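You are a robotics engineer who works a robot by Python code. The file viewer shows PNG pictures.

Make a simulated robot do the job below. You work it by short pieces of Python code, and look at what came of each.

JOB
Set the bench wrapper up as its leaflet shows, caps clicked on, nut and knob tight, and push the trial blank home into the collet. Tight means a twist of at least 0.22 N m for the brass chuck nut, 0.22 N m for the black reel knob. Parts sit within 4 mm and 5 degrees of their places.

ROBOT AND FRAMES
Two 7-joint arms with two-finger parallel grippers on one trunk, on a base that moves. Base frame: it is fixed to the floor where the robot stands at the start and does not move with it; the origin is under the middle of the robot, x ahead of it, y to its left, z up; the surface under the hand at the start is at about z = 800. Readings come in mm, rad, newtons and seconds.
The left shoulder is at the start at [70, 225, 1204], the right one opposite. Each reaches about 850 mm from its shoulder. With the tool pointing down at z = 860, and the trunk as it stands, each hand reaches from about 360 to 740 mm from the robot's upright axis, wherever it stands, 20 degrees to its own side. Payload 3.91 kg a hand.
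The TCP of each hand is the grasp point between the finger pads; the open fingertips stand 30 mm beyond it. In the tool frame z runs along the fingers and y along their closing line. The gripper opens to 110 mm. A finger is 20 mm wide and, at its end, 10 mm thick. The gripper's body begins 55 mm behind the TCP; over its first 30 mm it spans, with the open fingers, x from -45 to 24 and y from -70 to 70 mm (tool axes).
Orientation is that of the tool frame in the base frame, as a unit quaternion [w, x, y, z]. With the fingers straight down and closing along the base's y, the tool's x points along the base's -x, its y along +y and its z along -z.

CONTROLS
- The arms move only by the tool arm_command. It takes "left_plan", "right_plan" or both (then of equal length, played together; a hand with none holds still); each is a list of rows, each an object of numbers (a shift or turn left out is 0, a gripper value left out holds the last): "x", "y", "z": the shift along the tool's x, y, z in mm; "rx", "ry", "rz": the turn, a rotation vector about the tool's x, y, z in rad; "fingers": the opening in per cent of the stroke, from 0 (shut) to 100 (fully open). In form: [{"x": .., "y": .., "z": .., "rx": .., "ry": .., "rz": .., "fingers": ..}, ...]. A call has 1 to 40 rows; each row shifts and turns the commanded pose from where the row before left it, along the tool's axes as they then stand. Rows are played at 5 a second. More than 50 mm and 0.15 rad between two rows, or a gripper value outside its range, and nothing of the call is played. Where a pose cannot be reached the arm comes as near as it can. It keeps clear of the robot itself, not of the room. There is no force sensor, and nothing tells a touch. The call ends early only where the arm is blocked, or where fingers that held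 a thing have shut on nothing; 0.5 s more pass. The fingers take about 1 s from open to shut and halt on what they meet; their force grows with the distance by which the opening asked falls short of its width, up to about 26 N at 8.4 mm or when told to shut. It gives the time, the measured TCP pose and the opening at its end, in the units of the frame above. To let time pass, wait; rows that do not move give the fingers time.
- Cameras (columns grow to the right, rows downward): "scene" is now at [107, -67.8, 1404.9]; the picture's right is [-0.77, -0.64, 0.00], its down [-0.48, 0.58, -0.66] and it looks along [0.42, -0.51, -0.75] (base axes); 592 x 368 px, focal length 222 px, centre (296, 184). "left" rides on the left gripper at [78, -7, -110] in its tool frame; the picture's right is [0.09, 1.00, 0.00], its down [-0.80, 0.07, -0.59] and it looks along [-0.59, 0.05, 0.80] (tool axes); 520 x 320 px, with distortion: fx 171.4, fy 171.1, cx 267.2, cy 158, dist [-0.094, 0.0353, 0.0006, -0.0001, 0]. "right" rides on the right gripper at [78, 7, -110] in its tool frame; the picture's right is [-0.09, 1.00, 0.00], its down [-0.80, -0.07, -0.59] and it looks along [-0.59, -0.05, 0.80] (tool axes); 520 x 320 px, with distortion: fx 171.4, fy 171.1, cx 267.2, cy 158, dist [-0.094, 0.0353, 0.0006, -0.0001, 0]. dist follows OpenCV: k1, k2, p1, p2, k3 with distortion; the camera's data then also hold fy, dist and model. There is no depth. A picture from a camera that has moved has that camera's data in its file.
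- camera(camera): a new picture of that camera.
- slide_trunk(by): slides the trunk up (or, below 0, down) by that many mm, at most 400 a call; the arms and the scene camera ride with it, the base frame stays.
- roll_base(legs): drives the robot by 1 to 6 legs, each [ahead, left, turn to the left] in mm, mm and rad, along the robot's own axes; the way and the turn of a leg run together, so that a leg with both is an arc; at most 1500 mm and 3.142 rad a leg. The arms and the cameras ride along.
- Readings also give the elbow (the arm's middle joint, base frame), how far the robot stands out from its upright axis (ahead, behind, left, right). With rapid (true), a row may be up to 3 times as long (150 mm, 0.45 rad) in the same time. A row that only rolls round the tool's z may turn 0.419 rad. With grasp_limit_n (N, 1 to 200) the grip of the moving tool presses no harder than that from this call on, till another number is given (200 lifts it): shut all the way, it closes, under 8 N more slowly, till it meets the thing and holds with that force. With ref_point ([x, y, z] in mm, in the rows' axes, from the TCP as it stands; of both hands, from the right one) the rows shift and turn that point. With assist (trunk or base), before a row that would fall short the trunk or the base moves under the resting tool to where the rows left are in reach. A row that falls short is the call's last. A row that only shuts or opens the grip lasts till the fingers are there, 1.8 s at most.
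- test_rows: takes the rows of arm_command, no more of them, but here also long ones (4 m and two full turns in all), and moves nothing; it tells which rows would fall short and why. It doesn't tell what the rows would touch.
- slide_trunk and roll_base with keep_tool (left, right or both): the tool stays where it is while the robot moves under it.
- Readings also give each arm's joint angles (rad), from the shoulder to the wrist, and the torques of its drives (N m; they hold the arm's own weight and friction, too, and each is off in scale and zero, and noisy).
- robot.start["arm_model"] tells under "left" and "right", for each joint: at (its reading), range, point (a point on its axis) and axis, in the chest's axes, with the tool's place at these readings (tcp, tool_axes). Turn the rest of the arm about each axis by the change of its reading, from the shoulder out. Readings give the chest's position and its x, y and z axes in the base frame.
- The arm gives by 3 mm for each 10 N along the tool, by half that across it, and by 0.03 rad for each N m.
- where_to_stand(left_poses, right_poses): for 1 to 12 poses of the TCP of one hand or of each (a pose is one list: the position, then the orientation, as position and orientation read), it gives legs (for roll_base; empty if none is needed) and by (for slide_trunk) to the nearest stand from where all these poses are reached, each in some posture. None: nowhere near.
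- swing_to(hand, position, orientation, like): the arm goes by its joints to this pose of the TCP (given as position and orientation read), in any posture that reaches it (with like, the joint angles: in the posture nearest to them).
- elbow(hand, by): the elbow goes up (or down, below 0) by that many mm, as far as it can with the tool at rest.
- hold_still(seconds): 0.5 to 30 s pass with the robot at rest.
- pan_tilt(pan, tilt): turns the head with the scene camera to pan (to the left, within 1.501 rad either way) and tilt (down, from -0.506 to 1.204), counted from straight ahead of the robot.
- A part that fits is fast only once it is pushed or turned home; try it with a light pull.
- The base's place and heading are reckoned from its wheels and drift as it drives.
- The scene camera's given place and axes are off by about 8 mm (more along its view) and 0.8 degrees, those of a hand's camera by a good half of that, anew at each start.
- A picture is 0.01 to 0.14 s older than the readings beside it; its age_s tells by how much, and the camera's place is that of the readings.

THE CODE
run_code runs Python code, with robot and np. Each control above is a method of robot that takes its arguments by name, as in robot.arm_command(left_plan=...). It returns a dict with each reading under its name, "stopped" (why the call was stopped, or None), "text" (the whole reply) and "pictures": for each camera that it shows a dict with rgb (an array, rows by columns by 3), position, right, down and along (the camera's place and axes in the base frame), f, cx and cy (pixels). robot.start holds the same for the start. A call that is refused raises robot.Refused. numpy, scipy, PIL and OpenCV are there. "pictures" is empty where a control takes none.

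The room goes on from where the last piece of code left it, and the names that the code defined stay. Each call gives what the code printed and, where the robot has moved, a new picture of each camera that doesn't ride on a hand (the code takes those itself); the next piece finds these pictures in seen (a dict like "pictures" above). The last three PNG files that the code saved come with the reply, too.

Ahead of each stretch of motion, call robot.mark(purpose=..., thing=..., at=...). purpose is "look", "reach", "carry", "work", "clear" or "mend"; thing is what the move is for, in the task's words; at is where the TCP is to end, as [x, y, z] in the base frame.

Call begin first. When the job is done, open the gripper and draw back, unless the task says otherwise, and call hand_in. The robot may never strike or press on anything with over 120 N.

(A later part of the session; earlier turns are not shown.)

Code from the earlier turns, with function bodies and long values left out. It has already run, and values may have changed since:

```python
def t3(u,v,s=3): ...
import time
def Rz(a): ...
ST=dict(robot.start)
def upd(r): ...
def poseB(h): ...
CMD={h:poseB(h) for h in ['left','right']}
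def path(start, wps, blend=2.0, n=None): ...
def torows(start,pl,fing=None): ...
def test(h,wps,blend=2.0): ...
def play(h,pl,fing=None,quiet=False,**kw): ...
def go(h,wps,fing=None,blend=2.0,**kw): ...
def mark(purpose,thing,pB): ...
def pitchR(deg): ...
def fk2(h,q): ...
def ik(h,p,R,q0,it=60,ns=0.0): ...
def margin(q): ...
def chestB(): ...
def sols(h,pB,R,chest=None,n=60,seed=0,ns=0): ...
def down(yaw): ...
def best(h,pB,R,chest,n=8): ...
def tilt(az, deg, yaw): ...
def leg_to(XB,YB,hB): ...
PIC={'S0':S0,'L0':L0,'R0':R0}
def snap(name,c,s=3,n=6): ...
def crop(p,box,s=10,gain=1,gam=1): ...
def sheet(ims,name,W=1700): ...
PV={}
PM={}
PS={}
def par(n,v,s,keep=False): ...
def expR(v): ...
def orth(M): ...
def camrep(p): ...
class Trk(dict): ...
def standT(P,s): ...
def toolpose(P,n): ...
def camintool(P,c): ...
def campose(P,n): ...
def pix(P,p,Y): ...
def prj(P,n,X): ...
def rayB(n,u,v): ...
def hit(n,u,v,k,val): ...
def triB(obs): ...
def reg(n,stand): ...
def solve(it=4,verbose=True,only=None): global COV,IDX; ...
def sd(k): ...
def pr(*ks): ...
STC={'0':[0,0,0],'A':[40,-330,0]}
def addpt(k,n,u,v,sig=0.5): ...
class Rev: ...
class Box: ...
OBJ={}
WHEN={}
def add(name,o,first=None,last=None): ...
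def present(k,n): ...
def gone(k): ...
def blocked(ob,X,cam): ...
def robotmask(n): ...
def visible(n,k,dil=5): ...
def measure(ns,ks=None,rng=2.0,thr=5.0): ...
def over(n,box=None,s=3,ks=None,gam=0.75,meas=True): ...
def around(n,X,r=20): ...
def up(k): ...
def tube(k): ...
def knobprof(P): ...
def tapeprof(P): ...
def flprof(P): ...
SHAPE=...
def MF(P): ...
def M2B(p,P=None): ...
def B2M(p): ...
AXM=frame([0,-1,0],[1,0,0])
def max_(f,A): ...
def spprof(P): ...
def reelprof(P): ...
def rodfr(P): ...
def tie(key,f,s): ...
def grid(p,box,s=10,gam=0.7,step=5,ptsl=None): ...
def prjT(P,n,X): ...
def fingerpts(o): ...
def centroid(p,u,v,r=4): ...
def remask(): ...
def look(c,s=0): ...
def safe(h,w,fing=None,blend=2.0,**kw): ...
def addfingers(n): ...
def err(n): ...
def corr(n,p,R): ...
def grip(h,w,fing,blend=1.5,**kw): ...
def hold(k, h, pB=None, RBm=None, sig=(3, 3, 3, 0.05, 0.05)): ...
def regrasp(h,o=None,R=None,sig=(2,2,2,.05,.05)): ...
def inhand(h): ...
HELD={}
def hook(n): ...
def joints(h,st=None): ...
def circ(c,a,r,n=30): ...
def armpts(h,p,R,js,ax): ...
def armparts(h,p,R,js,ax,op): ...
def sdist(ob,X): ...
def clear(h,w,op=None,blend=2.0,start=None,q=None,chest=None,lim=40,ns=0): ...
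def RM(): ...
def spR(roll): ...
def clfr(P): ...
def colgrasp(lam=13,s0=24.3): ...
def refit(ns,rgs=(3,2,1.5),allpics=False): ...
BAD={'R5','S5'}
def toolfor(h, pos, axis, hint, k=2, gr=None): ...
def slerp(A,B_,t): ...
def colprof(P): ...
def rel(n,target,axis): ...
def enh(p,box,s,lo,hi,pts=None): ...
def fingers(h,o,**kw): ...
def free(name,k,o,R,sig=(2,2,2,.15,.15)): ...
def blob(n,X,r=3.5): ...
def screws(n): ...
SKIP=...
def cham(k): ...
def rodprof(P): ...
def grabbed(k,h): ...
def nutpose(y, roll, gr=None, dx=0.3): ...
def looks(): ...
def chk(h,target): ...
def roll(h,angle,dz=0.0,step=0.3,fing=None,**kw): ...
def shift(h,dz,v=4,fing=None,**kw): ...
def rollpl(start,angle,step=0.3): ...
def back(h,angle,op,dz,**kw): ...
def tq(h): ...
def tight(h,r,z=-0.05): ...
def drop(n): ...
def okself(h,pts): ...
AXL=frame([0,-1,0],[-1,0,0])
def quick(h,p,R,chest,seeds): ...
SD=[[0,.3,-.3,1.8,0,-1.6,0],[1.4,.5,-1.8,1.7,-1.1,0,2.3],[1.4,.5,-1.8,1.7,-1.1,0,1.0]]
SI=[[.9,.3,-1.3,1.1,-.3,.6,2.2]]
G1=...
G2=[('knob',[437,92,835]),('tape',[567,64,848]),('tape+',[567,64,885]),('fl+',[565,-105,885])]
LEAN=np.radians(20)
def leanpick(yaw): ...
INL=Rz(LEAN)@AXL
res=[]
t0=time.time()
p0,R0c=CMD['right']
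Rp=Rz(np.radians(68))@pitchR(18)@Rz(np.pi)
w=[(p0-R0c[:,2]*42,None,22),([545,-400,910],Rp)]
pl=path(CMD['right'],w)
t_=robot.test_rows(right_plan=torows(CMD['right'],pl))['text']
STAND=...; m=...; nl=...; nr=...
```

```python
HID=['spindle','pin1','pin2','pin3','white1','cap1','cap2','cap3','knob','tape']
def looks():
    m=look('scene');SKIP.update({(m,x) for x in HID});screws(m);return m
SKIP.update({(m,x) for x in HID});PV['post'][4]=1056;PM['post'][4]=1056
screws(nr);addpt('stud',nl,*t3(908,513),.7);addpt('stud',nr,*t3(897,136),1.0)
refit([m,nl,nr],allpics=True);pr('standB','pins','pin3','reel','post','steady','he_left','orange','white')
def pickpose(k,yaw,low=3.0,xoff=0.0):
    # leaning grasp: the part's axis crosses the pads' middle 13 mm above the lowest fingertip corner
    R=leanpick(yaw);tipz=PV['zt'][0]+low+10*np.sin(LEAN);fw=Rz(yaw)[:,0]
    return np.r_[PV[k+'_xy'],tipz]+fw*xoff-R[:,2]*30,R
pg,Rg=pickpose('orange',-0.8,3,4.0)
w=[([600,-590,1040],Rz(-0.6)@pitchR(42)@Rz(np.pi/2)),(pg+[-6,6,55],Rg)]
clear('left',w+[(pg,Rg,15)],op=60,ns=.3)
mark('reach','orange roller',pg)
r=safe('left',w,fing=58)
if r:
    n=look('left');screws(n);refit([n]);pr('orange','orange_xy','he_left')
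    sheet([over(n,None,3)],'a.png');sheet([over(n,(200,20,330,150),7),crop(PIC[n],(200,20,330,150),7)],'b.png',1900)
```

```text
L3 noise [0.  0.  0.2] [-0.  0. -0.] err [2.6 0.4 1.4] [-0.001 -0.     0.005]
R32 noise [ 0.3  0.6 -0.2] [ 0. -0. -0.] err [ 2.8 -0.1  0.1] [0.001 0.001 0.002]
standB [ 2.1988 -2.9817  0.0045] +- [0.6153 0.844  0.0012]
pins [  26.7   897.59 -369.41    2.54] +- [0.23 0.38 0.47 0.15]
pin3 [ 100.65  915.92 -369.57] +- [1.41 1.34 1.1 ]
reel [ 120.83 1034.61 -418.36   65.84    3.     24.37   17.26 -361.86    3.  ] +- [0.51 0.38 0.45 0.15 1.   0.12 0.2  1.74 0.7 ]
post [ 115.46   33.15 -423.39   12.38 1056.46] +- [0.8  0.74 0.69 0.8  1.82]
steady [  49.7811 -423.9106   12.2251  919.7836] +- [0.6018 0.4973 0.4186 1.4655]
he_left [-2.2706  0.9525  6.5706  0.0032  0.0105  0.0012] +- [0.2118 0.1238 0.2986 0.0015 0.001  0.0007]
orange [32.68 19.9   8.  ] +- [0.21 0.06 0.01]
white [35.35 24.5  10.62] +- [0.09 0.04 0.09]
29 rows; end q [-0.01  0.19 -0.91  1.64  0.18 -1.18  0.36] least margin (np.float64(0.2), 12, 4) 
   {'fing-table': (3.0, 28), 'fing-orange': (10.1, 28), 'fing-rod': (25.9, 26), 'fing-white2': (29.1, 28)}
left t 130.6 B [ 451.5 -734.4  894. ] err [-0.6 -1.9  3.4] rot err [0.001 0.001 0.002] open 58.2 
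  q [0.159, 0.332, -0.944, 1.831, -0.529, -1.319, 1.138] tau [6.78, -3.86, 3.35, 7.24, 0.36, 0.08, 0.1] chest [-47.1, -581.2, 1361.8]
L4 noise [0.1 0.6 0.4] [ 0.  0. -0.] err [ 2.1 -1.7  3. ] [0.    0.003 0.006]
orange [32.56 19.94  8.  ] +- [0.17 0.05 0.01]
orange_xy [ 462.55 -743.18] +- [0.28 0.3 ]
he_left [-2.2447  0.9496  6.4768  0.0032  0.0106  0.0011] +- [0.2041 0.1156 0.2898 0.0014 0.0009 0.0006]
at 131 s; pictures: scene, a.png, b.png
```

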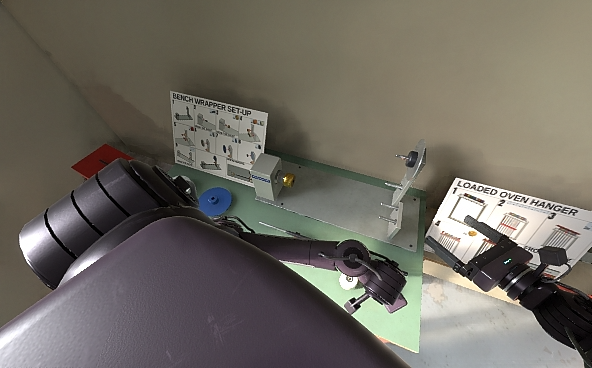

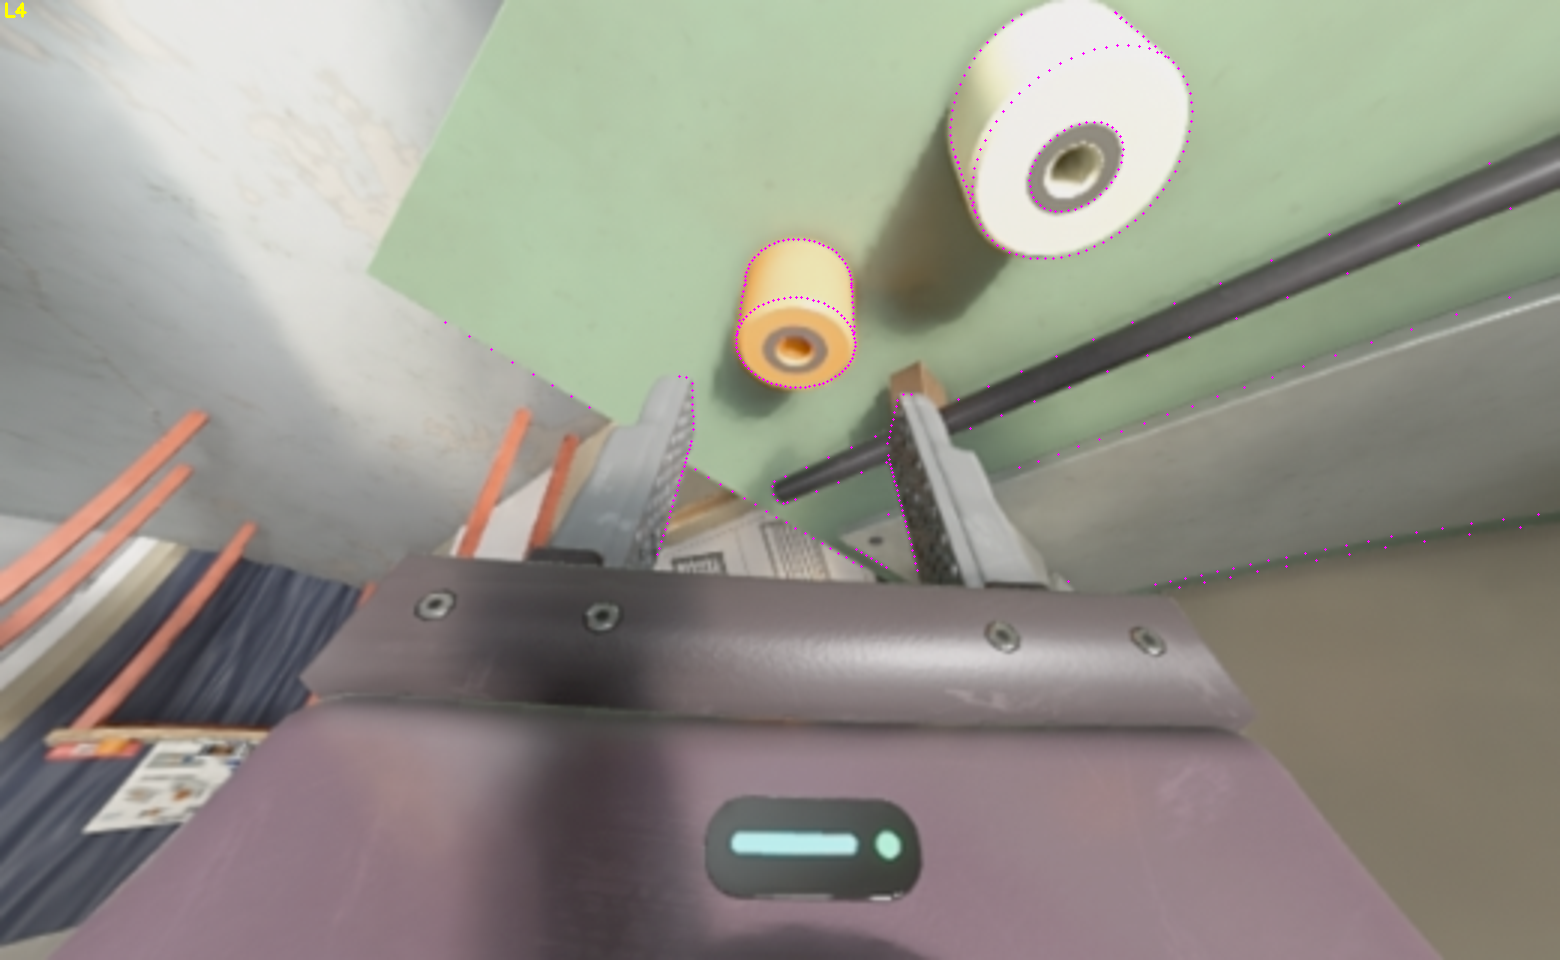

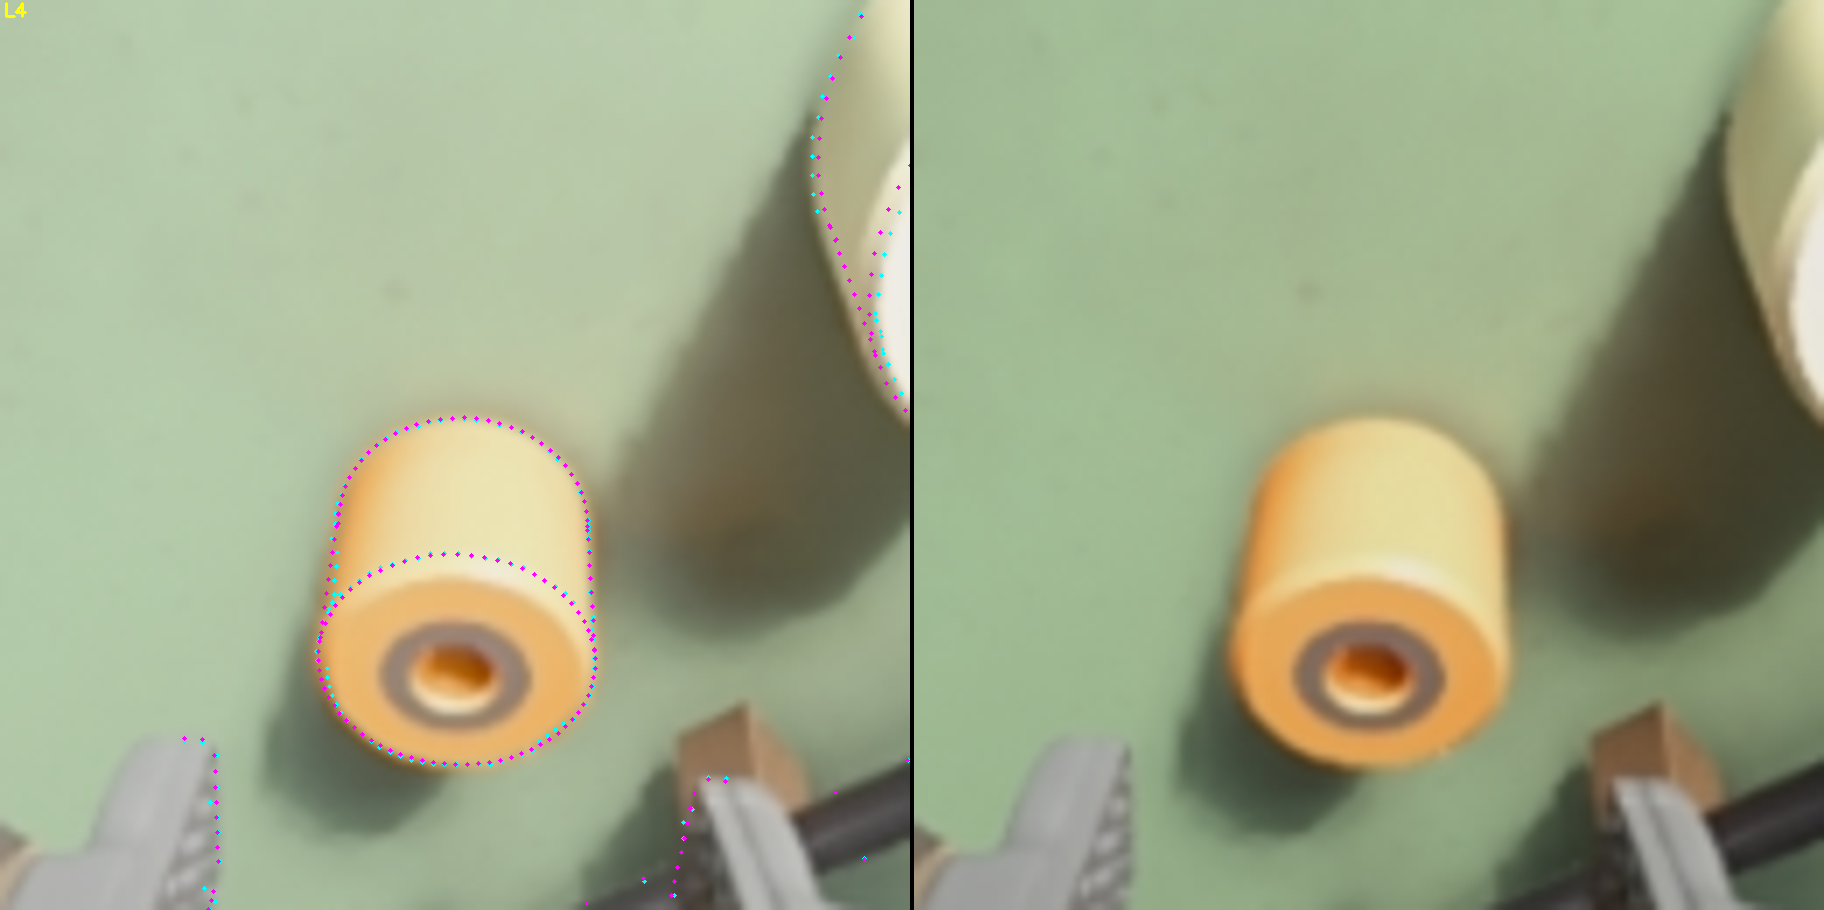

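```python
par('orange',[35,20,10.3,2],[2,1,1,.7]);par('white',[36,24.7,10.5,2],[2,1,1,.7])
for k,pk in [('orange','orange'),('white1','white'),('white2','white')]:
    SHAPE[k]=(cham(pk),[1,2,3,4],[1]);OBJ[k].prof,OBJ[k].rims,OBJ[k].sils=SHAPE[k]
refit([n],(2,1.5),True);pr('orange','white','orange_xy','he_left','zt')
pg,Rg=pickpose('orange',-0.8,3,4.0)
grip('left',[(*corr(n,pg,Rg),18)],0)
n=grabbed('orange','left');im1=over(n,(200,60,330,190),7)
def pinxz(k): return {'pin1':(-PV['pins'][0],PV['pins'][1]),'pin2':(PV['pins'][0],PV['pins'][1]),'pin3':tuple(PV['pin3'][:2]),'reel':tuple(PV['reel'][:2])}[k]
def pinpt(k,y): x,z=pinxz(k);return M2B([x,y,z])
def onpin(k,y,hint=(0,0,-1),**kw): return toolfor('left',pinpt(k,y),RM()[:,1],hint,k=1,**kw)
pe,Re=onpin('pin3',-369.5+34);print(Re)
p0,R0c=CMD['left']
w=[(p0+[0,3,40],None,20),([560,-640,915],slerp(R0c,Re,.45),35),([720,-600,930],slerp(R0c,Re,.92),35),(pe,Re,18)]
clear('left',w+[(*onpin('pin3',-418),10)],ns=.3);test('left',w+[(*onpin('pin3',-418),10)])
sheet([im1],'b.png')
```

```text
L4 noise [0.2 0.9 0.3] [-0.001  0.    -0.001] err [ 2.2 -1.5  2.9] [-0.001  0.003  0.005]
orange [34.46 20.03 10.69  1.94] +- [0.14 0.05 0.06 0.06]
white [35.3  24.73 10.68  1.49] +- [0.11 0.04 0.05 0.05]
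orange_xy [ 462.65 -743.23] +- [0.27 0.3 ]
he_left [-2.2841  0.9409  6.55    0.003   0.0102  0.001 ] +- [0.2028 0.1149 0.2858 0.0014 0.0009 0.0006]
zt [801.17] +- [0.27]
left t 133.3 B [ 454.9 -736.9  837.3] err [-1.1  0.4  4.4] rot err [ 0.004  0.004 -0.003] open 38.8 
  q [0.26, 0.351, -1.119, 1.651, -0.374, -1.159, 1.124] tau [7.98, -2.57, 3.26, 6.07, 0.51, 0.17, 0.15] chest [-47.3, -580.9, 1361.9]
L5 noise [-0.4 -0.2 -0.4] [ 0.001 -0.    -0.   ] err [ 1.2 -1.5  3.5] [0.002 0.006 0.001]
in hand [ 5.06  0.11 35.33] [-0.338 -0.002 -0.941]
[[-0.944 -0.     0.329]
 [-0.329 -0.002 -0.944]
 [ 0.001 -1.     0.002]]
28 rows; end q [ 0.59  0.27 -0.56  0.52 -0.58  0.78  1.69] least margin (np.float64(0.49), 26, 4) 
   {'wrist-nut2': (-8.1, 16), 'part-table': (1.6, 0), 'wrist-hs': (3.7, 15), 'fing-table': (5.0, 0), 'part-pin3': (5.6, 25), 'part-post': (5.7, 27), 'wrist-spindle': (5.9, 15), 'fing-post': (9.0, 27), 'fing-pin3': (18.3, 27), 'fore-hs': (19.8, 16), 'fing-rod': (19.9, 5), 'part-rod': (21.1, 5), 'fing-reel': (24.0, 27), 'fing-white2': (30.8, 0), 'part-white2': (32.8, 4), 'part-reel': (33.8, 27), 'part-steady': (34.8, 27), 'part-pin1': (35.2, 10), 'body-plate': (36.3, 27), 'fore-nut2': (36.6, 21), 'body-pin2': (39.6, 27)}
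28 every row is in reach
at 133 s; pictures: scene, b.png
```

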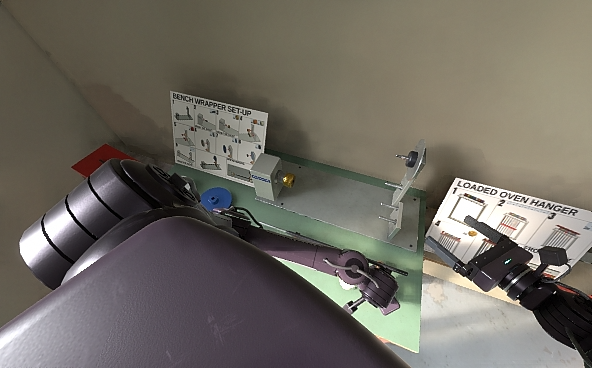

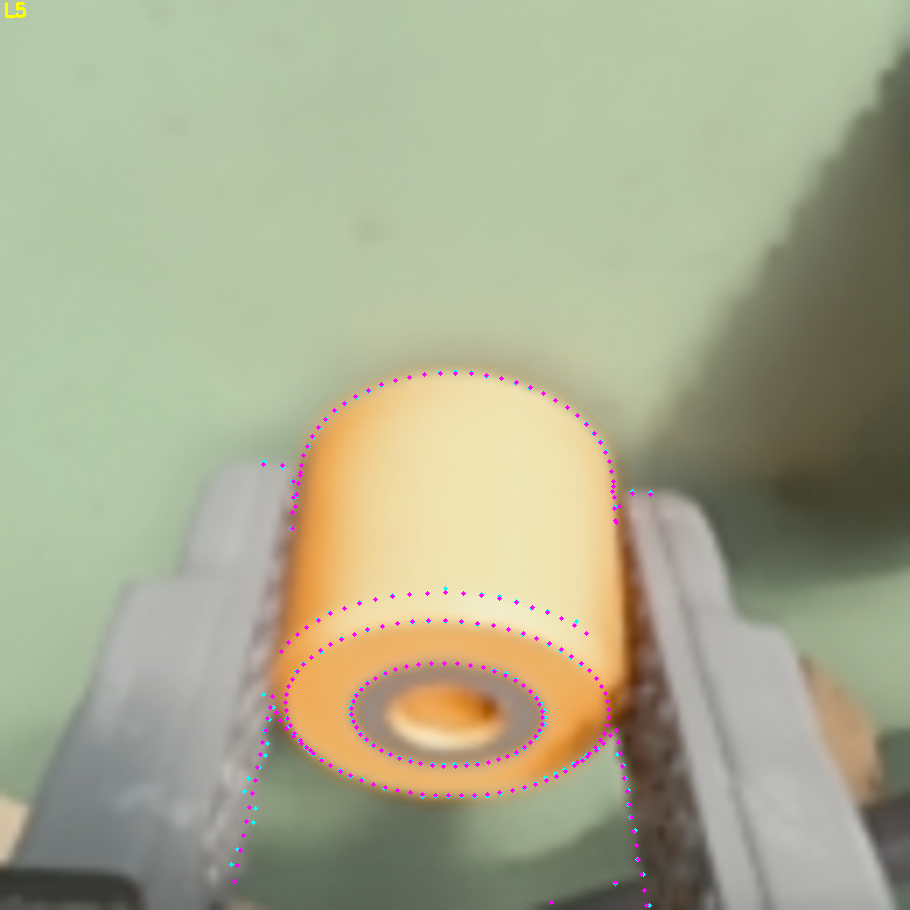

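```python
def worst(h,p,R,op=50,n=25):
    a,A=standT(PV,STAND);c,C=chestB();out=[]
    for q,pts in sols(h,p,R,n=n):
        _,_,js,ax=fk2(h,q);parts=armparts(h,p,R,js@C.T+c,ax@C.T,op)
        d=min((round(float(sdist(OBJ[k],parts[x]@A.T+a))),x,k) for k in OBJ if WHEN[k][1]>1e8 for x in('wrist','fore'));out.append((round(float(q[4]),1),round(float(q[5]),1),d))
    print(sorted(out))
for k in ['pin1','pin2','pin3']: worst('left',*onpin(k,-369.5+24),n=12)
pe,Re=onpin('pin3',-369.5+24)
w=[(p0+[0,3,45],None,20),([570,-665,950],slerp(R0c,Re,.4),35),([735,-642,965],slerp(R0c,Re,.85),35),(pe,Re,18)]
for ns_ in (0,.3): clear('left',w,ns=ns_)
test('left',w+[(*onpin('pin3',-418),10)]);
```

```text
[(-0.5, 0.7, (29, 'wrist', 'rod')), (0.3, 0.7, (35, 'wrist', 'rod')), (1.5, -2.0, (35, 'wrist', 'nut2'))]
[(-1.0, 0.5, (-3, 'wrist', 'nut2')), (-0.1, 0.8, (21, 'wrist', 'nut2')), (1.3, 0.3, (19, 'wrist', 'nut2')), (1.4, -1.5, (1, 'wrist', 'nut2'))]
[(-1.1, 0.9, (13, 'wrist', 'nut2')), (1.0, -1.3, (23, 'wrist', 'nut2')), (1.0, 0.8, (11, 'wrist', 'nut2')), (1.1, 0.9, (17, 'wrist', 'nut2'))]
19 rows; end q [ 0.64  0.32 -0.31  0.31 -1.03  0.76  1.29] least margin (np.float64(0.28), 18, 4) 
   {'part-table': (1.7, 0), 'fing-table': (5.0, 0), 'wrist-nut2': (7.8, 17), 'wrist-spindle': (12.7, 16), 'wrist-hs': (17.0, 16), 'part-pin3': (22.2, 16), 'fore-hs': (27.1, 16), 'part-pin1': (27.4, 10), 'fing-pin3': (30.8, 16), 'fing-white2': (30.9, 0), 'fing-pin1': (31.3, 10), 'fore-nut2': (31.7, 18), 'part-rod': (32.9, 4), 'fing-rod': (33.4, 1), 'fing-pin2': (35.3, 12), 'body-plate': (36.3, 18), 'part-pin2': (36.6, 12)}
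19 rows; end q [ 0.51  0.4  -0.46  0.6  -0.73  0.8   1.62] least margin (np.float64(0.57), 18, 4) 
   {'part-table': (1.7, 0), 'fing-table': (5.0, 0), 'wrist-nut2': (11.0, 17), 'part-pin3': (22.2, 16), 'wrist-hs': (26.6, 16), 'part-pin1': (27.4, 10), 'wrist-spindle': (28.7, 17), 'fing-pin3': (30.8, 16), 'fing-white2': (30.9, 0), 'fing-pin1': (31.3, 10), 'part-rod': (32.9, 4), 'fing-rod': (33.4, 1), 'fing-pin2': (35.3, 12), 'fore-hs': (35.7, 17), 'body-plate': (36.3, 18), 'part-pin2': (36.6, 12), 'fore-nut2': (37.4, 18)}
27 every row is in reach
at 133 s; pictures: scene
```

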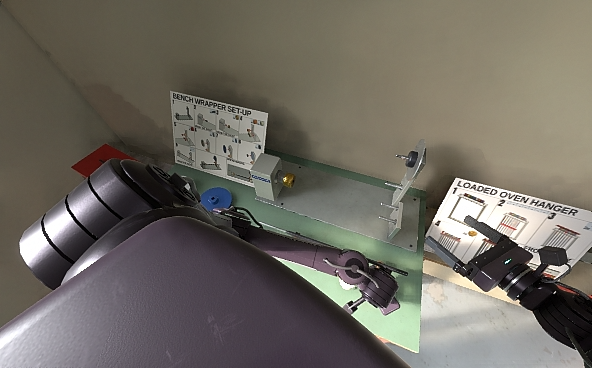

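```python
def onpin(k,y,rl=45,**kw):
    a=np.radians(rl);return toolfor('left',pinpt(k,y),RM()[:,1],(-np.sin(a),0,-np.cos(a)),k=1,**kw)
print(onpin('pin3',-345)[1])
for k,rl in [('pin1',30),('pin2',45),('pin3',45)]: worst('left',*onpin(k,-369.5+28,rl),n=14)
pe,Re=onpin('pin3',-369.5+28)
w=[(p0+[0,3,45],None,20),([570,-665,945],slerp(R0c,Re,.4),35),([735,-640,955],slerp(R0c,Re,.88),35),(pe,Re,18)]
for ns_ in (0,.3): clear('left',w+[(*onpin('pin3',-418),10)],ns=ns_)
test('left',w+[(*onpin('pin3',-418),10)]);
```

```text
[[-0.668 -0.707  0.231]
 [-0.331  0.005 -0.943]
 [ 0.666 -0.707 -0.238]]
[(-1.2, -0.0, (42, 'wrist', 'hs')), (-0.4, 0.5, (40, 'wrist', 'nut2')), (-0.2, 0.5, (39, 'wrist', 'nut2')), (0.3, 0.5, (43, 'wrist', 'nut2')), (0.8, 0.4, (54, 'wrist', 'nut2')), (1.1, 0.1, (49, 'wrist', 'nut2')), (1.5, -1.9, (43, 'wrist', 'nut2'))]
[(-1.2, 0.0, (-7, 'wrist', 'nut2')), (-0.4, 0.5, (20, 'wrist', 'nut2')), (-0.3, 0.6, (22, 'wrist', 'nut2')), (0.2, 0.6, (23, 'wrist', 'nut2')), (0.9, 0.3, (6, 'wrist', 'nut2')), (1.0, 0.3, (-1, 'wrist', 'nut2'))]
[(-1.1, 0.2, (16, 'wrist', 'hs')), (-0.2, 0.7, (27, 'wrist', 'nut2')), (0.1, 0.7, (21, 'wrist', 'nut2')), (0.8, 0.5, (4, 'wrist', 'nut2')), (1.0, 0.4, (4, 'wrist', 'nut2')), (1.2, -1.1, (43, 'wrist', 'nut2'))]
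29 rows; end q [ 0.67  0.11  0.44  0.35 -1.13 -0.22  1.71] least margin (np.float64(0.0), 8, 5) 
   {'wrist-nut2': (-8.3, 22), 'wrist-spindle': (-0.3, 21), 'part-table': (1.7, 0), 'fing-table': (5.1, 0), 'part-pin3': (5.6, 26), 'part-post': (5.7, 28), 'fing-post': (9.0, 28), 'fing-pin3': (16.5, 28), 'part-pin1': (20.3, 12), 'wrist-hs': (22.6, 19), 'fing-reel': (26.2, 28), 'part-pin2': (28.4, 14), 'fing-steady': (29.5, 28), 'fore-hs': (29.6, 19), 'body-pin2': (30.2, 28), 'fing-pin1': (30.8, 12), 'fing-white2': (30.9, 0), 'part-rod': (31.1, 4), 'fing-pin2': (31.7, 28), 'fore-nut2': (32.1, 20), 'fing-rod': (32.6, 4), 'part-reel': (33.8, 28), 'part-steady': (34.8, 28), 'body-reel': (38.8, 28)}
29 rows; end q [ 0.63  0.22 -0.11  0.51 -1.01  0.2   2.08] least margin (np.float64(0.27), 7, 5) 
   {'part-table': (1.7, 0), 'fing-table': (5.1, 0), 'part-pin3': (5.6, 26), 'part-post': (5.7, 28), 'fing-post': (9.0, 28), 'fing-pin3': (16.5, 28), 'part-pin1': (20.3, 12), 'fing-reel': (26.2, 28), 'wrist-hs': (27.9, 20), 'part-pin2': (28.4, 14), 'fing-steady': (29.5, 28), 'body-pin2': (30.2, 28), 'fing-pin1': (30.8, 12), 'fing-white2': (30.9, 0), 'part-rod': (31.1, 4), 'wrist-nut2': (31.4, 20), 'fing-pin2': (31.7, 28), 'fing-rod': (32.6, 4), 'part-reel': (33.8, 28), 'part-steady': (34.8, 28), 'body-reel': (38.8, 28)}
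29 every row is in reach
at 133 s; pictures: scene
```

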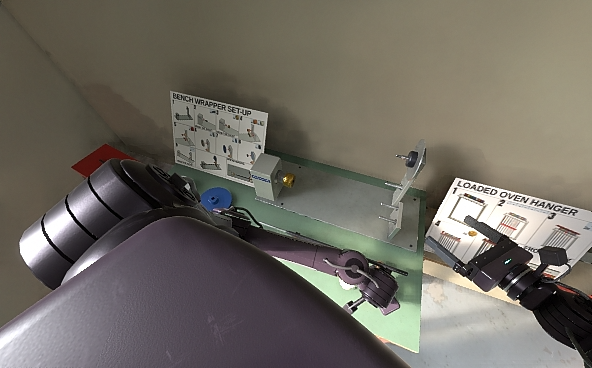

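```python
pe,Re=onpin('pin3',-369.5+15)
w=[(p0+[0,3,45],None,20),([570,-665,955],slerp(R0c,Re,.45),35),(pe+[-8,0,45],Re,35)]
for ns_ in (0,.3): clear('left',w,ns=ns_,lim=30)
mark('carry','orange roller',onpin('pin3',-418)[0])
r=safe('left',w)
if r and not r['stopped']:
    n=look('left');screws(n);nr=look('right');screws(nr);refit([n,nr]);rel(n,pinpt('pin3',-369.5),None);pr('pin3','pins')
    clear('left',[(pe,Re,12),(*onpin('pin3',-418),10)])
    sheet([over(n,None,3)],'a.png');sheet([over(n,(200,40,330,170),7),crop(PIC[nr],(190,20,350,170),6)],'b.png',1900)
```

```text
20 rows; end q [ 0.46  0.11  0.49  0.84 -1.32 -0.3   2.02] least margin (np.float64(0.0), 8, 5) 
   {'part-table': (1.7, 0), 'fing-table': (5.1, 0), 'part-pin1': (27.2, 13), 'wrist-nut2': (27.2, 19), 'part-pin3': (27.4, 19)}
20 rows; end q [ 0.4   0.34  0.    0.95 -1.09  0.12  2.3 ] least margin (np.float64(0.27), 7, 5) 
   {'part-table': (1.7, 0), 'fing-table': (5.1, 0), 'part-pin1': (27.2, 13), 'part-pin3': (27.4, 19)}
left t 137.8 B [ 772.2 -643.5  967. ] err [-1.3 -0.1  0.7] rot err [-0.001  0.001 -0.   ] open 38.8 
  q [0.396, 0.25, 0.197, 0.942, -1.201, -0.031, 2.203] tau [14.89, 3.58, 2.42, 6.55, -0.1, 1.18, 0.09] chest [-46.7, -580.9, 1360.1]
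L6 noise [ 0.1  0.4 -0.2] [-0.     0.002 -0.   ] err [1.2 1.6 0.6] [-0.003  0.002  0.006]
R33 noise [ 0.2  0.3 -0. ] [-0.    -0.001  0.   ] err [ 2.6 -0.5  0.6] [ 0.001 -0.001  0.002]
part origin - target (M axes) [-7.09 16.3  45.94] axis [-0.003  1.    -0.002]
pin3 [ 100.96  915.82 -369.  ] +- [0.95 1.05 0.9 ]
pins [  26.93  897.35 -368.93    2.3 ] +- [0.09 0.31 0.4  0.09]
13 rows; end q [ 0.63  0.18  0.04  0.48 -1.07  0.09  1.99] least margin (np.float64(0.27), 0, 5) 
   {'part-pin3': (5.7, 10), 'part-post': (6.3, 12), 'fing-post': (9.7, 12), 'fing-pin3': (16.5, 11), 'wrist-hs': (24.9, 3), 'fing-reel': (26.8, 12), 'fing-steady': (29.6, 12), 'wrist-nut2': (30.1, 8), 'body-pin2': (30.1, 12), 'fing-pin2': (31.6, 12), 'part-reel': (34.4, 12), 'wrist-spindle': (34.6, 4), 'part-steady': (35.0, 12), 'fore-nut2': (38.9, 5), 'body-reel': (39.5, 12)}
at 138 s; pictures: scene, a.png, b.png
```

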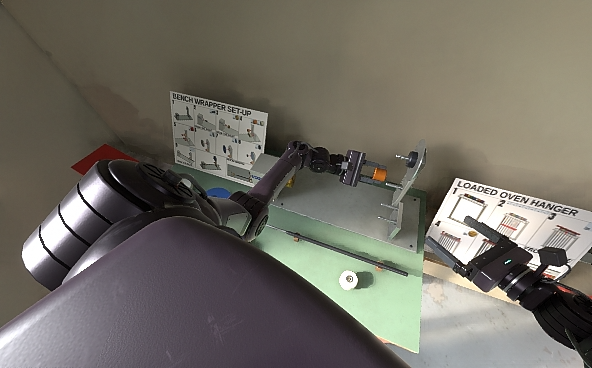

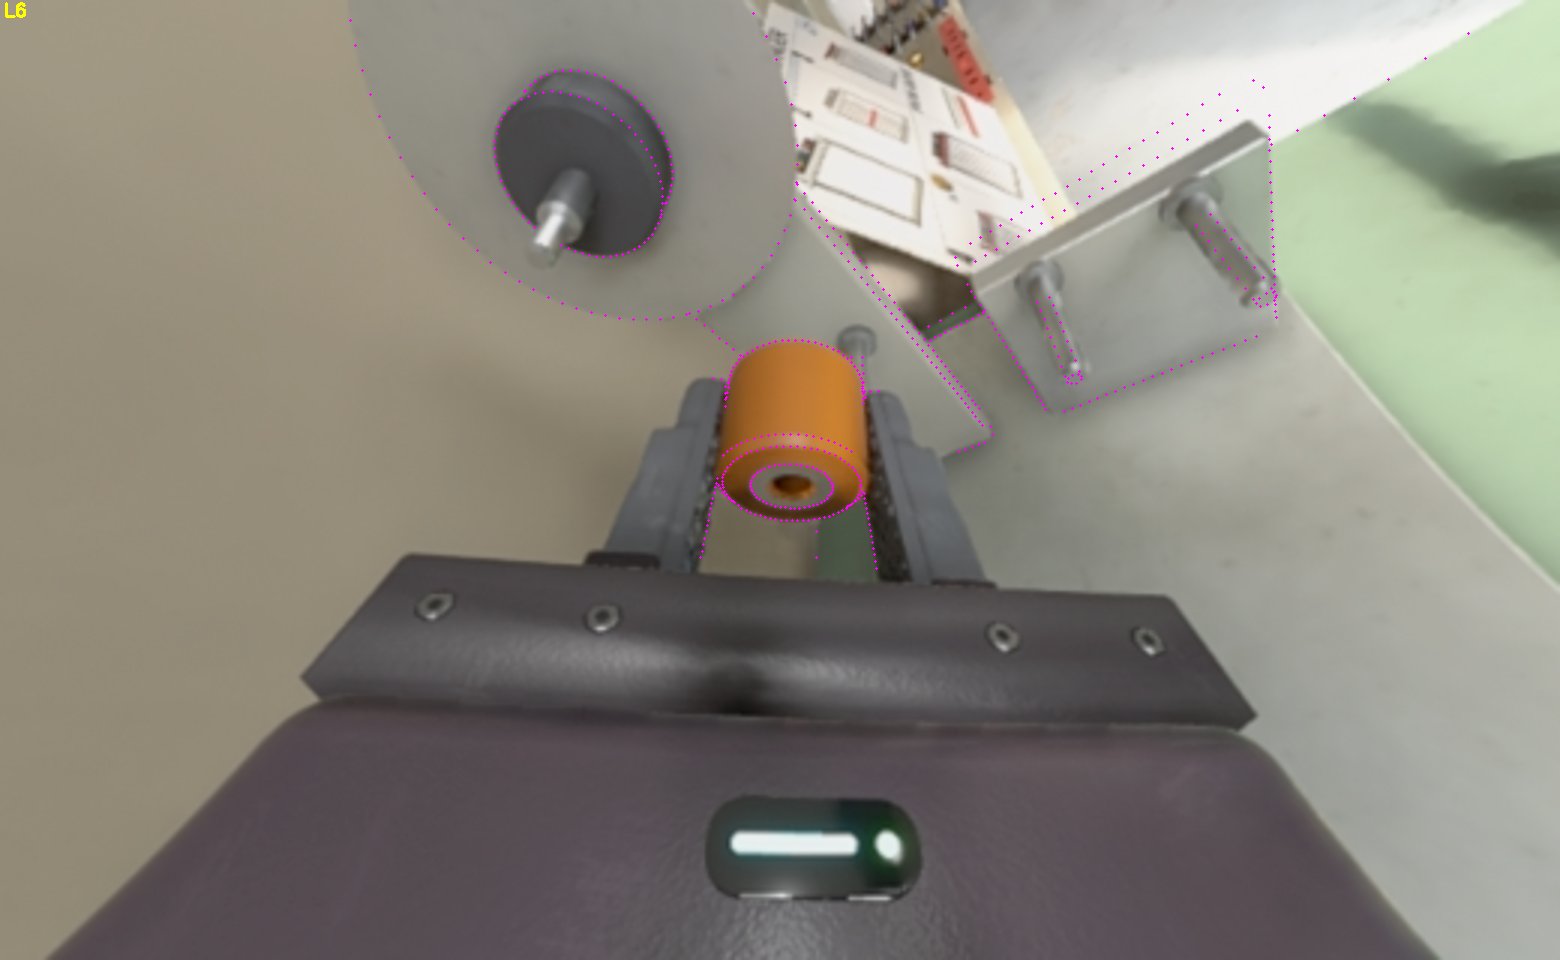

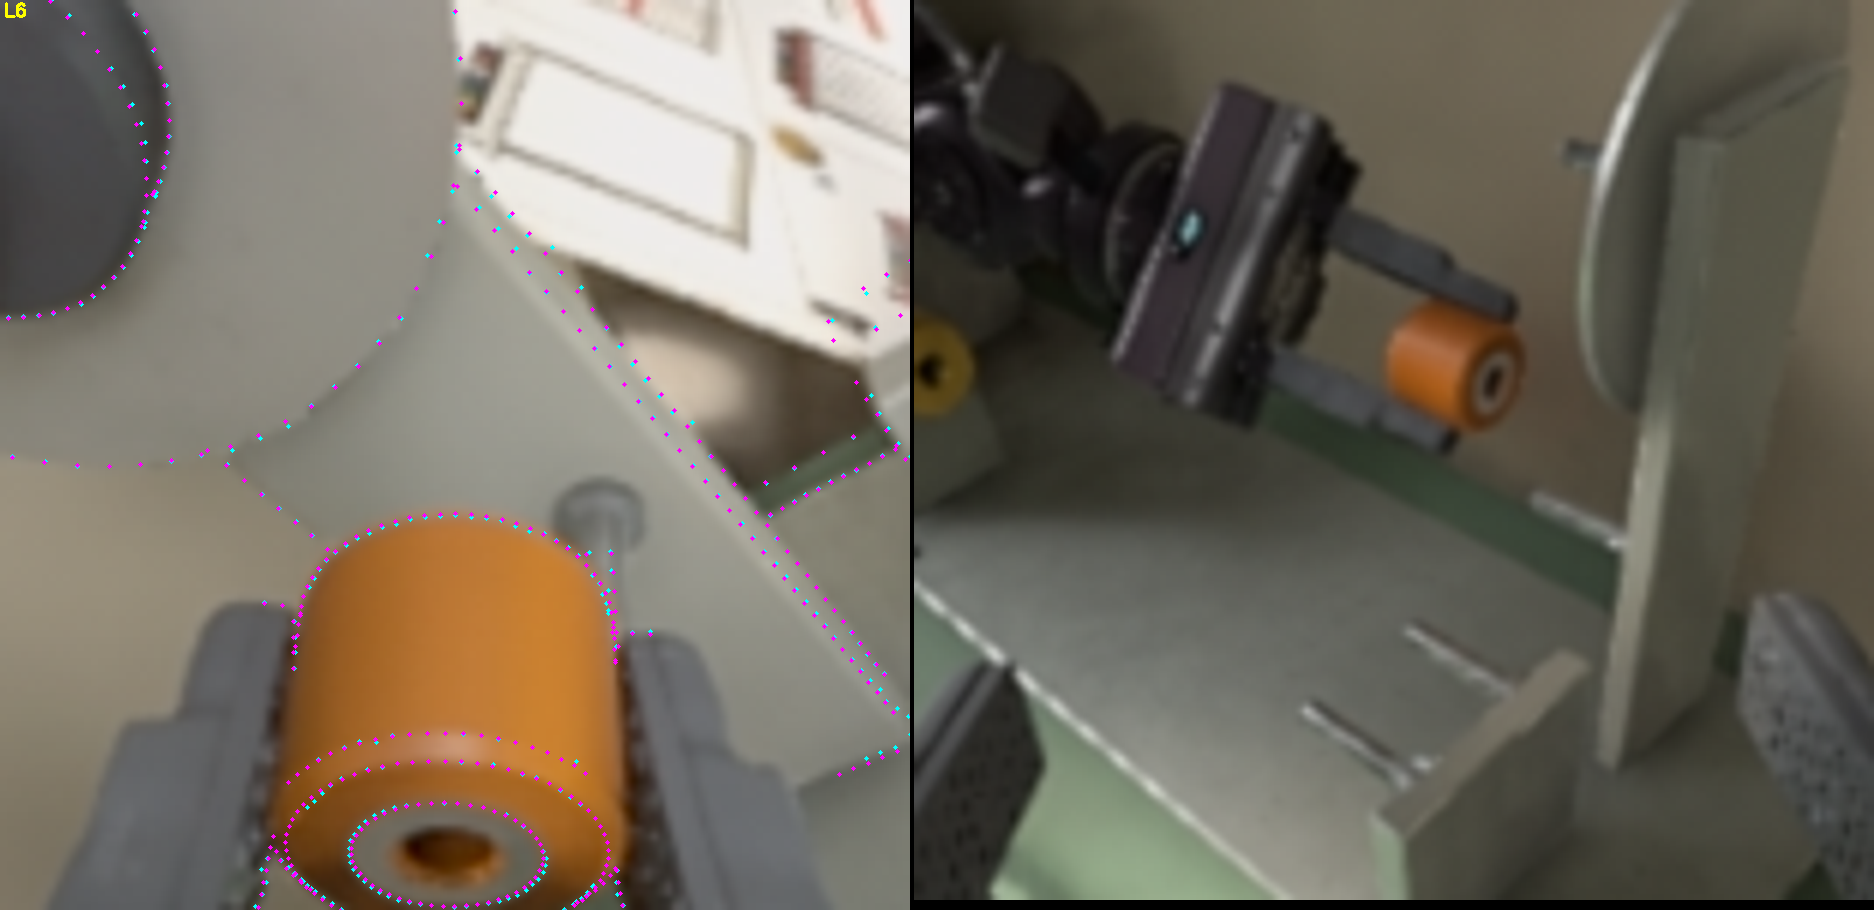

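```python
PV['steady'][3]=PM['steady'][3]=912
par('pins',[26.9,897.3,-368.5,4.0],[3,8,8,.05]);par('pinsh',[7.5,4.0,1.2],[1,1,.3])
def pinprof(yf,yt,P): cr,cl,c=P['pinsh'];r=P['pins'][3];return [(yf,0),(yf,cr),(yf+cl,cr),(yf+cl,r),(yt-c,r),(yt,r-c),(yt,0)]
for k in ['pin1','pin2']: OBJ[k].prof=lambda P:pinprof(P['steady'][1],P['pins'][2],P);OBJ[k].rims=[1,2,5];OBJ[k].sils=[3]
OBJ['pin3'].prof=lambda P:pinprof(P['post'][2],P['pin3'][2],P);OBJ['pin3'].rims=[1,2,5];OBJ['pin3'].sils=[3]
tie('sameface',lambda P:np.array([P['steady'][1]-P['post'][2],P['pins'][2]-P['pin3'][2]]),0.4)
par('studsh',[5,22,1.5],[1,3,.7])
def reelprof(P): x,z,y,r,t,hr,hl,ty,sr=P['reel'];a,l,c=P['studsh'];return [(y-t,0),(y-t,r),(y,r),(y,hr),(y+hl-c,hr),(y+hl,hr-c),(y+hl,a),(y+hl+l,a),(y+hl+l,sr),(ty,sr),(ty,0)]
OBJ['reel'].prof=reelprof;OBJ['reel'].rims=[2,3,4,5,6,7,9];OBJ['reel'].sils=[3,6,8];PV['reel'][6]+=1
def second(nr,n):
    i=list(PIC).index(nr);o=OBJ['h_'+n];add('h_'+nr,Rev(o.fr,o.prof,[0,1,2] if len(o.rims)==4 and o.rims[-1]==4 else o.rims,o.sils),i,i+1)
refit([n,nr],(2,1.5),True);refit([n,nr],(1.5,));pr('pins','pin3','pinsh','steady','post','reel','studsh','he_left')
sheet([over(n,(325,35,440,140),8),over(n,(155,15,235,95),9),crop(PIC[n],(325,35,440,140),8),crop(PIC[n],(155,15,235,95),9,1.5)],'a.png',1900)
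```

```text
L6 noise [ 0.5  0.5 -0.2] [ 0.     0.001 -0.001] err [1.6 1.6 0.7] [-0.002  0.002  0.005]
R33 noise [ 0.2  0.2 -0.1] [-0.    -0.001  0.001] err [ 2.6 -0.6  0.6] [ 0.001 -0.001  0.002]
L6 noise [ 0.5  0.5 -0.2] [ 0.     0.001 -0.001] err [1.6 1.7 0.6] [-0.002  0.002  0.005]
R33 noise [ 0.3  0.2 -0.1] [-0.    -0.001  0.001] err [ 2.7 -0.6  0.5] [ 0.001 -0.001  0.002]
pins [  27.19  897.1  -369.56    4.01] +- [0.09 0.33 0.4  0.04]
pin3 [ 101.63  914.64 -369.44] +- [0.28 0.42 0.5 ]
pinsh [8.74 3.18 0.9 ] +- [0.1  0.34 0.17]
steady [  49.5005 -423.5188   12.337   914.5557] +- [0.2905 0.4201 0.3626 0.5157]
post [ 115.23   33.59 -423.54   11.97 1056.87] +- [0.51 0.48 0.46 0.5  1.32]
reel [ 120.9  1034.08 -418.4    65.5     3.     24.82   16.3  -362.16    2.77] +- [0.26 0.27 0.39 0.12 1.   0.07 0.13 0.43 0.14]
studsh [ 3.8134 26.03   -0.1016] +- [0.1261 0.3168 0.0718]
he_left [-2.3533  0.8231  6.6551  0.0027  0.0111  0.0009] +- [0.1913 0.1082 0.2665 0.0012 0.0008 0.0006]
at 138 s; pictures: a.png
```

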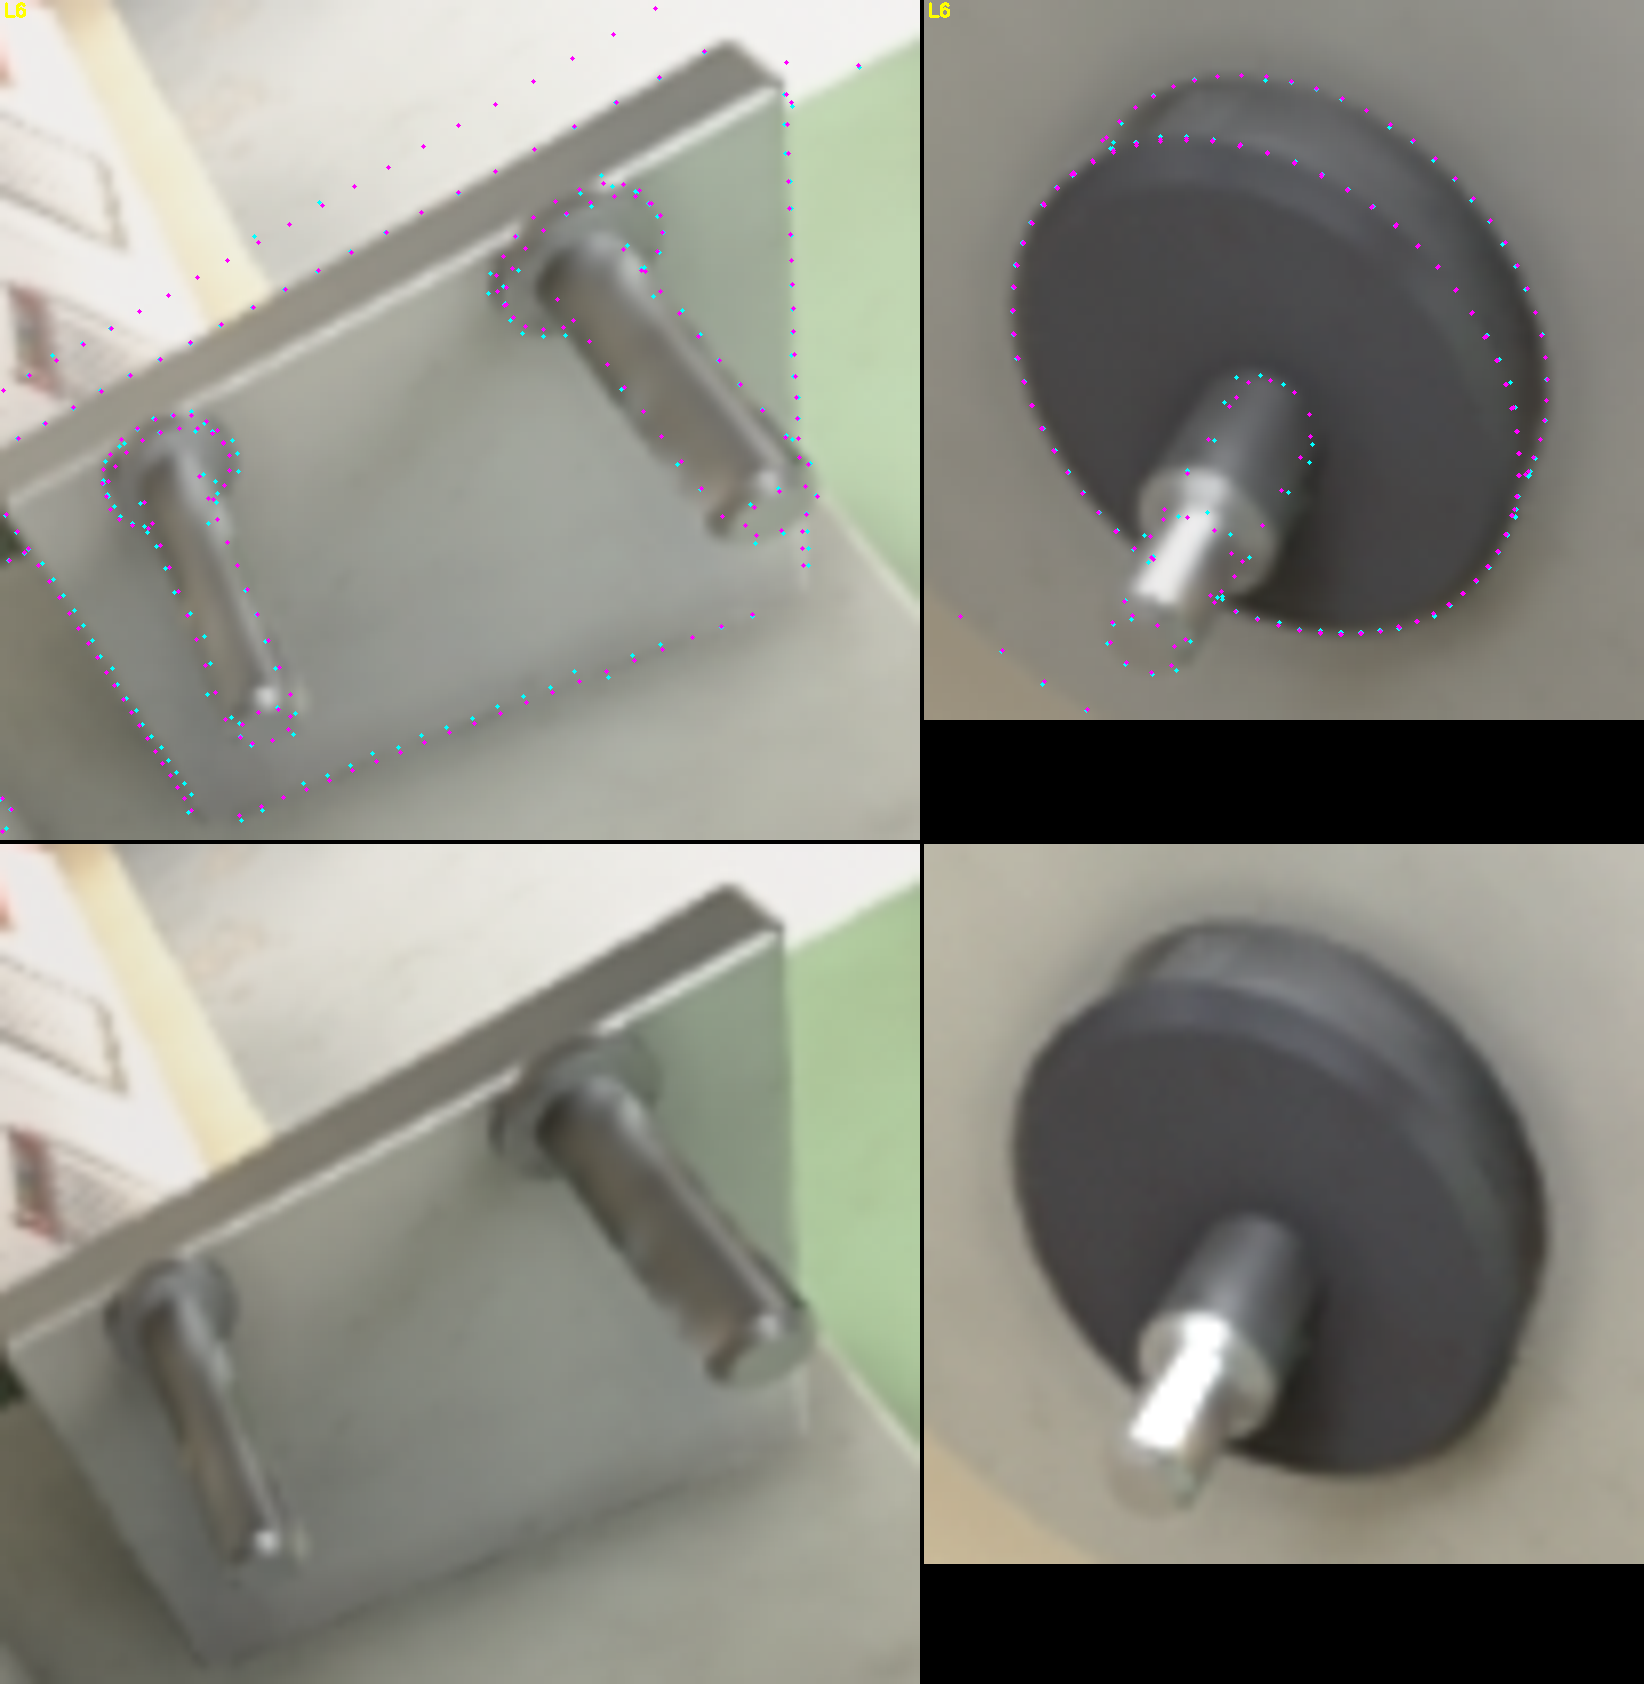

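```python
PV['steady'][3]=PM['steady'][3]=907;PS['steady'][3]=1.5
par('studsh',[5,19,3],[.2,1,.3]);PV['reel'][6]=19.4;PV['reel'][8]=PM['reel'][8]=3.3;PS['reel'][8]=.2
measure([k for k in PIC if k not in BAD],['steady','reel'],1.5);solve(2,False);refit([n,nr],(1.5,),True);pr('pins','pin3','steady','reel','studsh')
TIP=-369.3
go('left',[(*corr(n,*onpin('pin3',TIP+10)),14)],blend=1.5)
def both(k,y=None):
    n=look('left');screws(n);nr=look('right');screws(nr)
    if 'left' in HELD: second(nr,n)
    refit([n,nr],(2,1.5))
    if 'left' in HELD: rel(n,pinpt(k,TIP if y is None else y),None)
    return n,nr
def view(n,nr,k,y=None):
    b=around(nr,pinpt(k,TIP if y is None else y),32)
    sheet([over(n,(205,55,325,190),7),over(nr,b,7),crop(PIC[nr],b,7,1,.75)],'b.png',1900)
n,nr=both('pin3');view(n,nr,'pin3');pr('pin3')
```

```text
L6 noise [ 0.5  0.3 -0.3] [ 0.     0.001 -0.001] err [1.6 1.5 0.5] [-0.002  0.002  0.005]
R33 noise [ 0.2  0.3 -0.3] [ 0.    -0.001  0.   ] err [ 2.6 -0.5  0.4] [ 0.001 -0.001  0.002]
pins [  26.98  896.77 -369.65    4.  ] +- [0.09 0.3  0.4  0.04]
pin3 [ 101.92  914.47 -369.48] +- [0.28 0.41 0.5 ]
steady [  49.2622 -423.5356   12.4348  905.752 ] +- [0.2868 0.4051 0.3397 0.4084]
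reel [ 121.24 1033.95 -418.21   65.39    3.     24.93   18.69 -362.39    3.05] +- [0.26 0.27 0.39 0.11 1.   0.07 0.14 0.42 0.12]
studsh [ 4.4672 19.7929  2.6057] +- [0.1275 0.3976 0.0932]
left t 140.0 B [ 779.9 -650.5  920.9] err [-1.2 -0.8  1.8] rot err [-0.001  0.002  0.003] open 38.8 
  q [0.539, 0.267, 0.098, 0.586, -1.161, 0.089, 2.018] tau [15.66, 3.29, 2.38, 6.01, -0.55, 1.11, 0.12] chest [-46.8, -581.0, 1360.1]
L7 noise [-0.   0.2 -0.2] [0.    0.001 0.   ] err [ 1.3 -0.2  1.6] [-0.003  0.003  0.007]
R34 noise [ 0.1  0.2 -0.3] [ 0.    -0.001  0.   ] err [ 2.6 -0.6  0.4] [ 0.001 -0.001  0.002]
part origin - target (M axes) [-0.48  8.36  1.37] axis [-0.002  1.    -0.001]
pin3 [ 102.14  914.15 -369.56] +- [0.21 0.32 0.48]
at 140 s; pictures: scene, b.png
```

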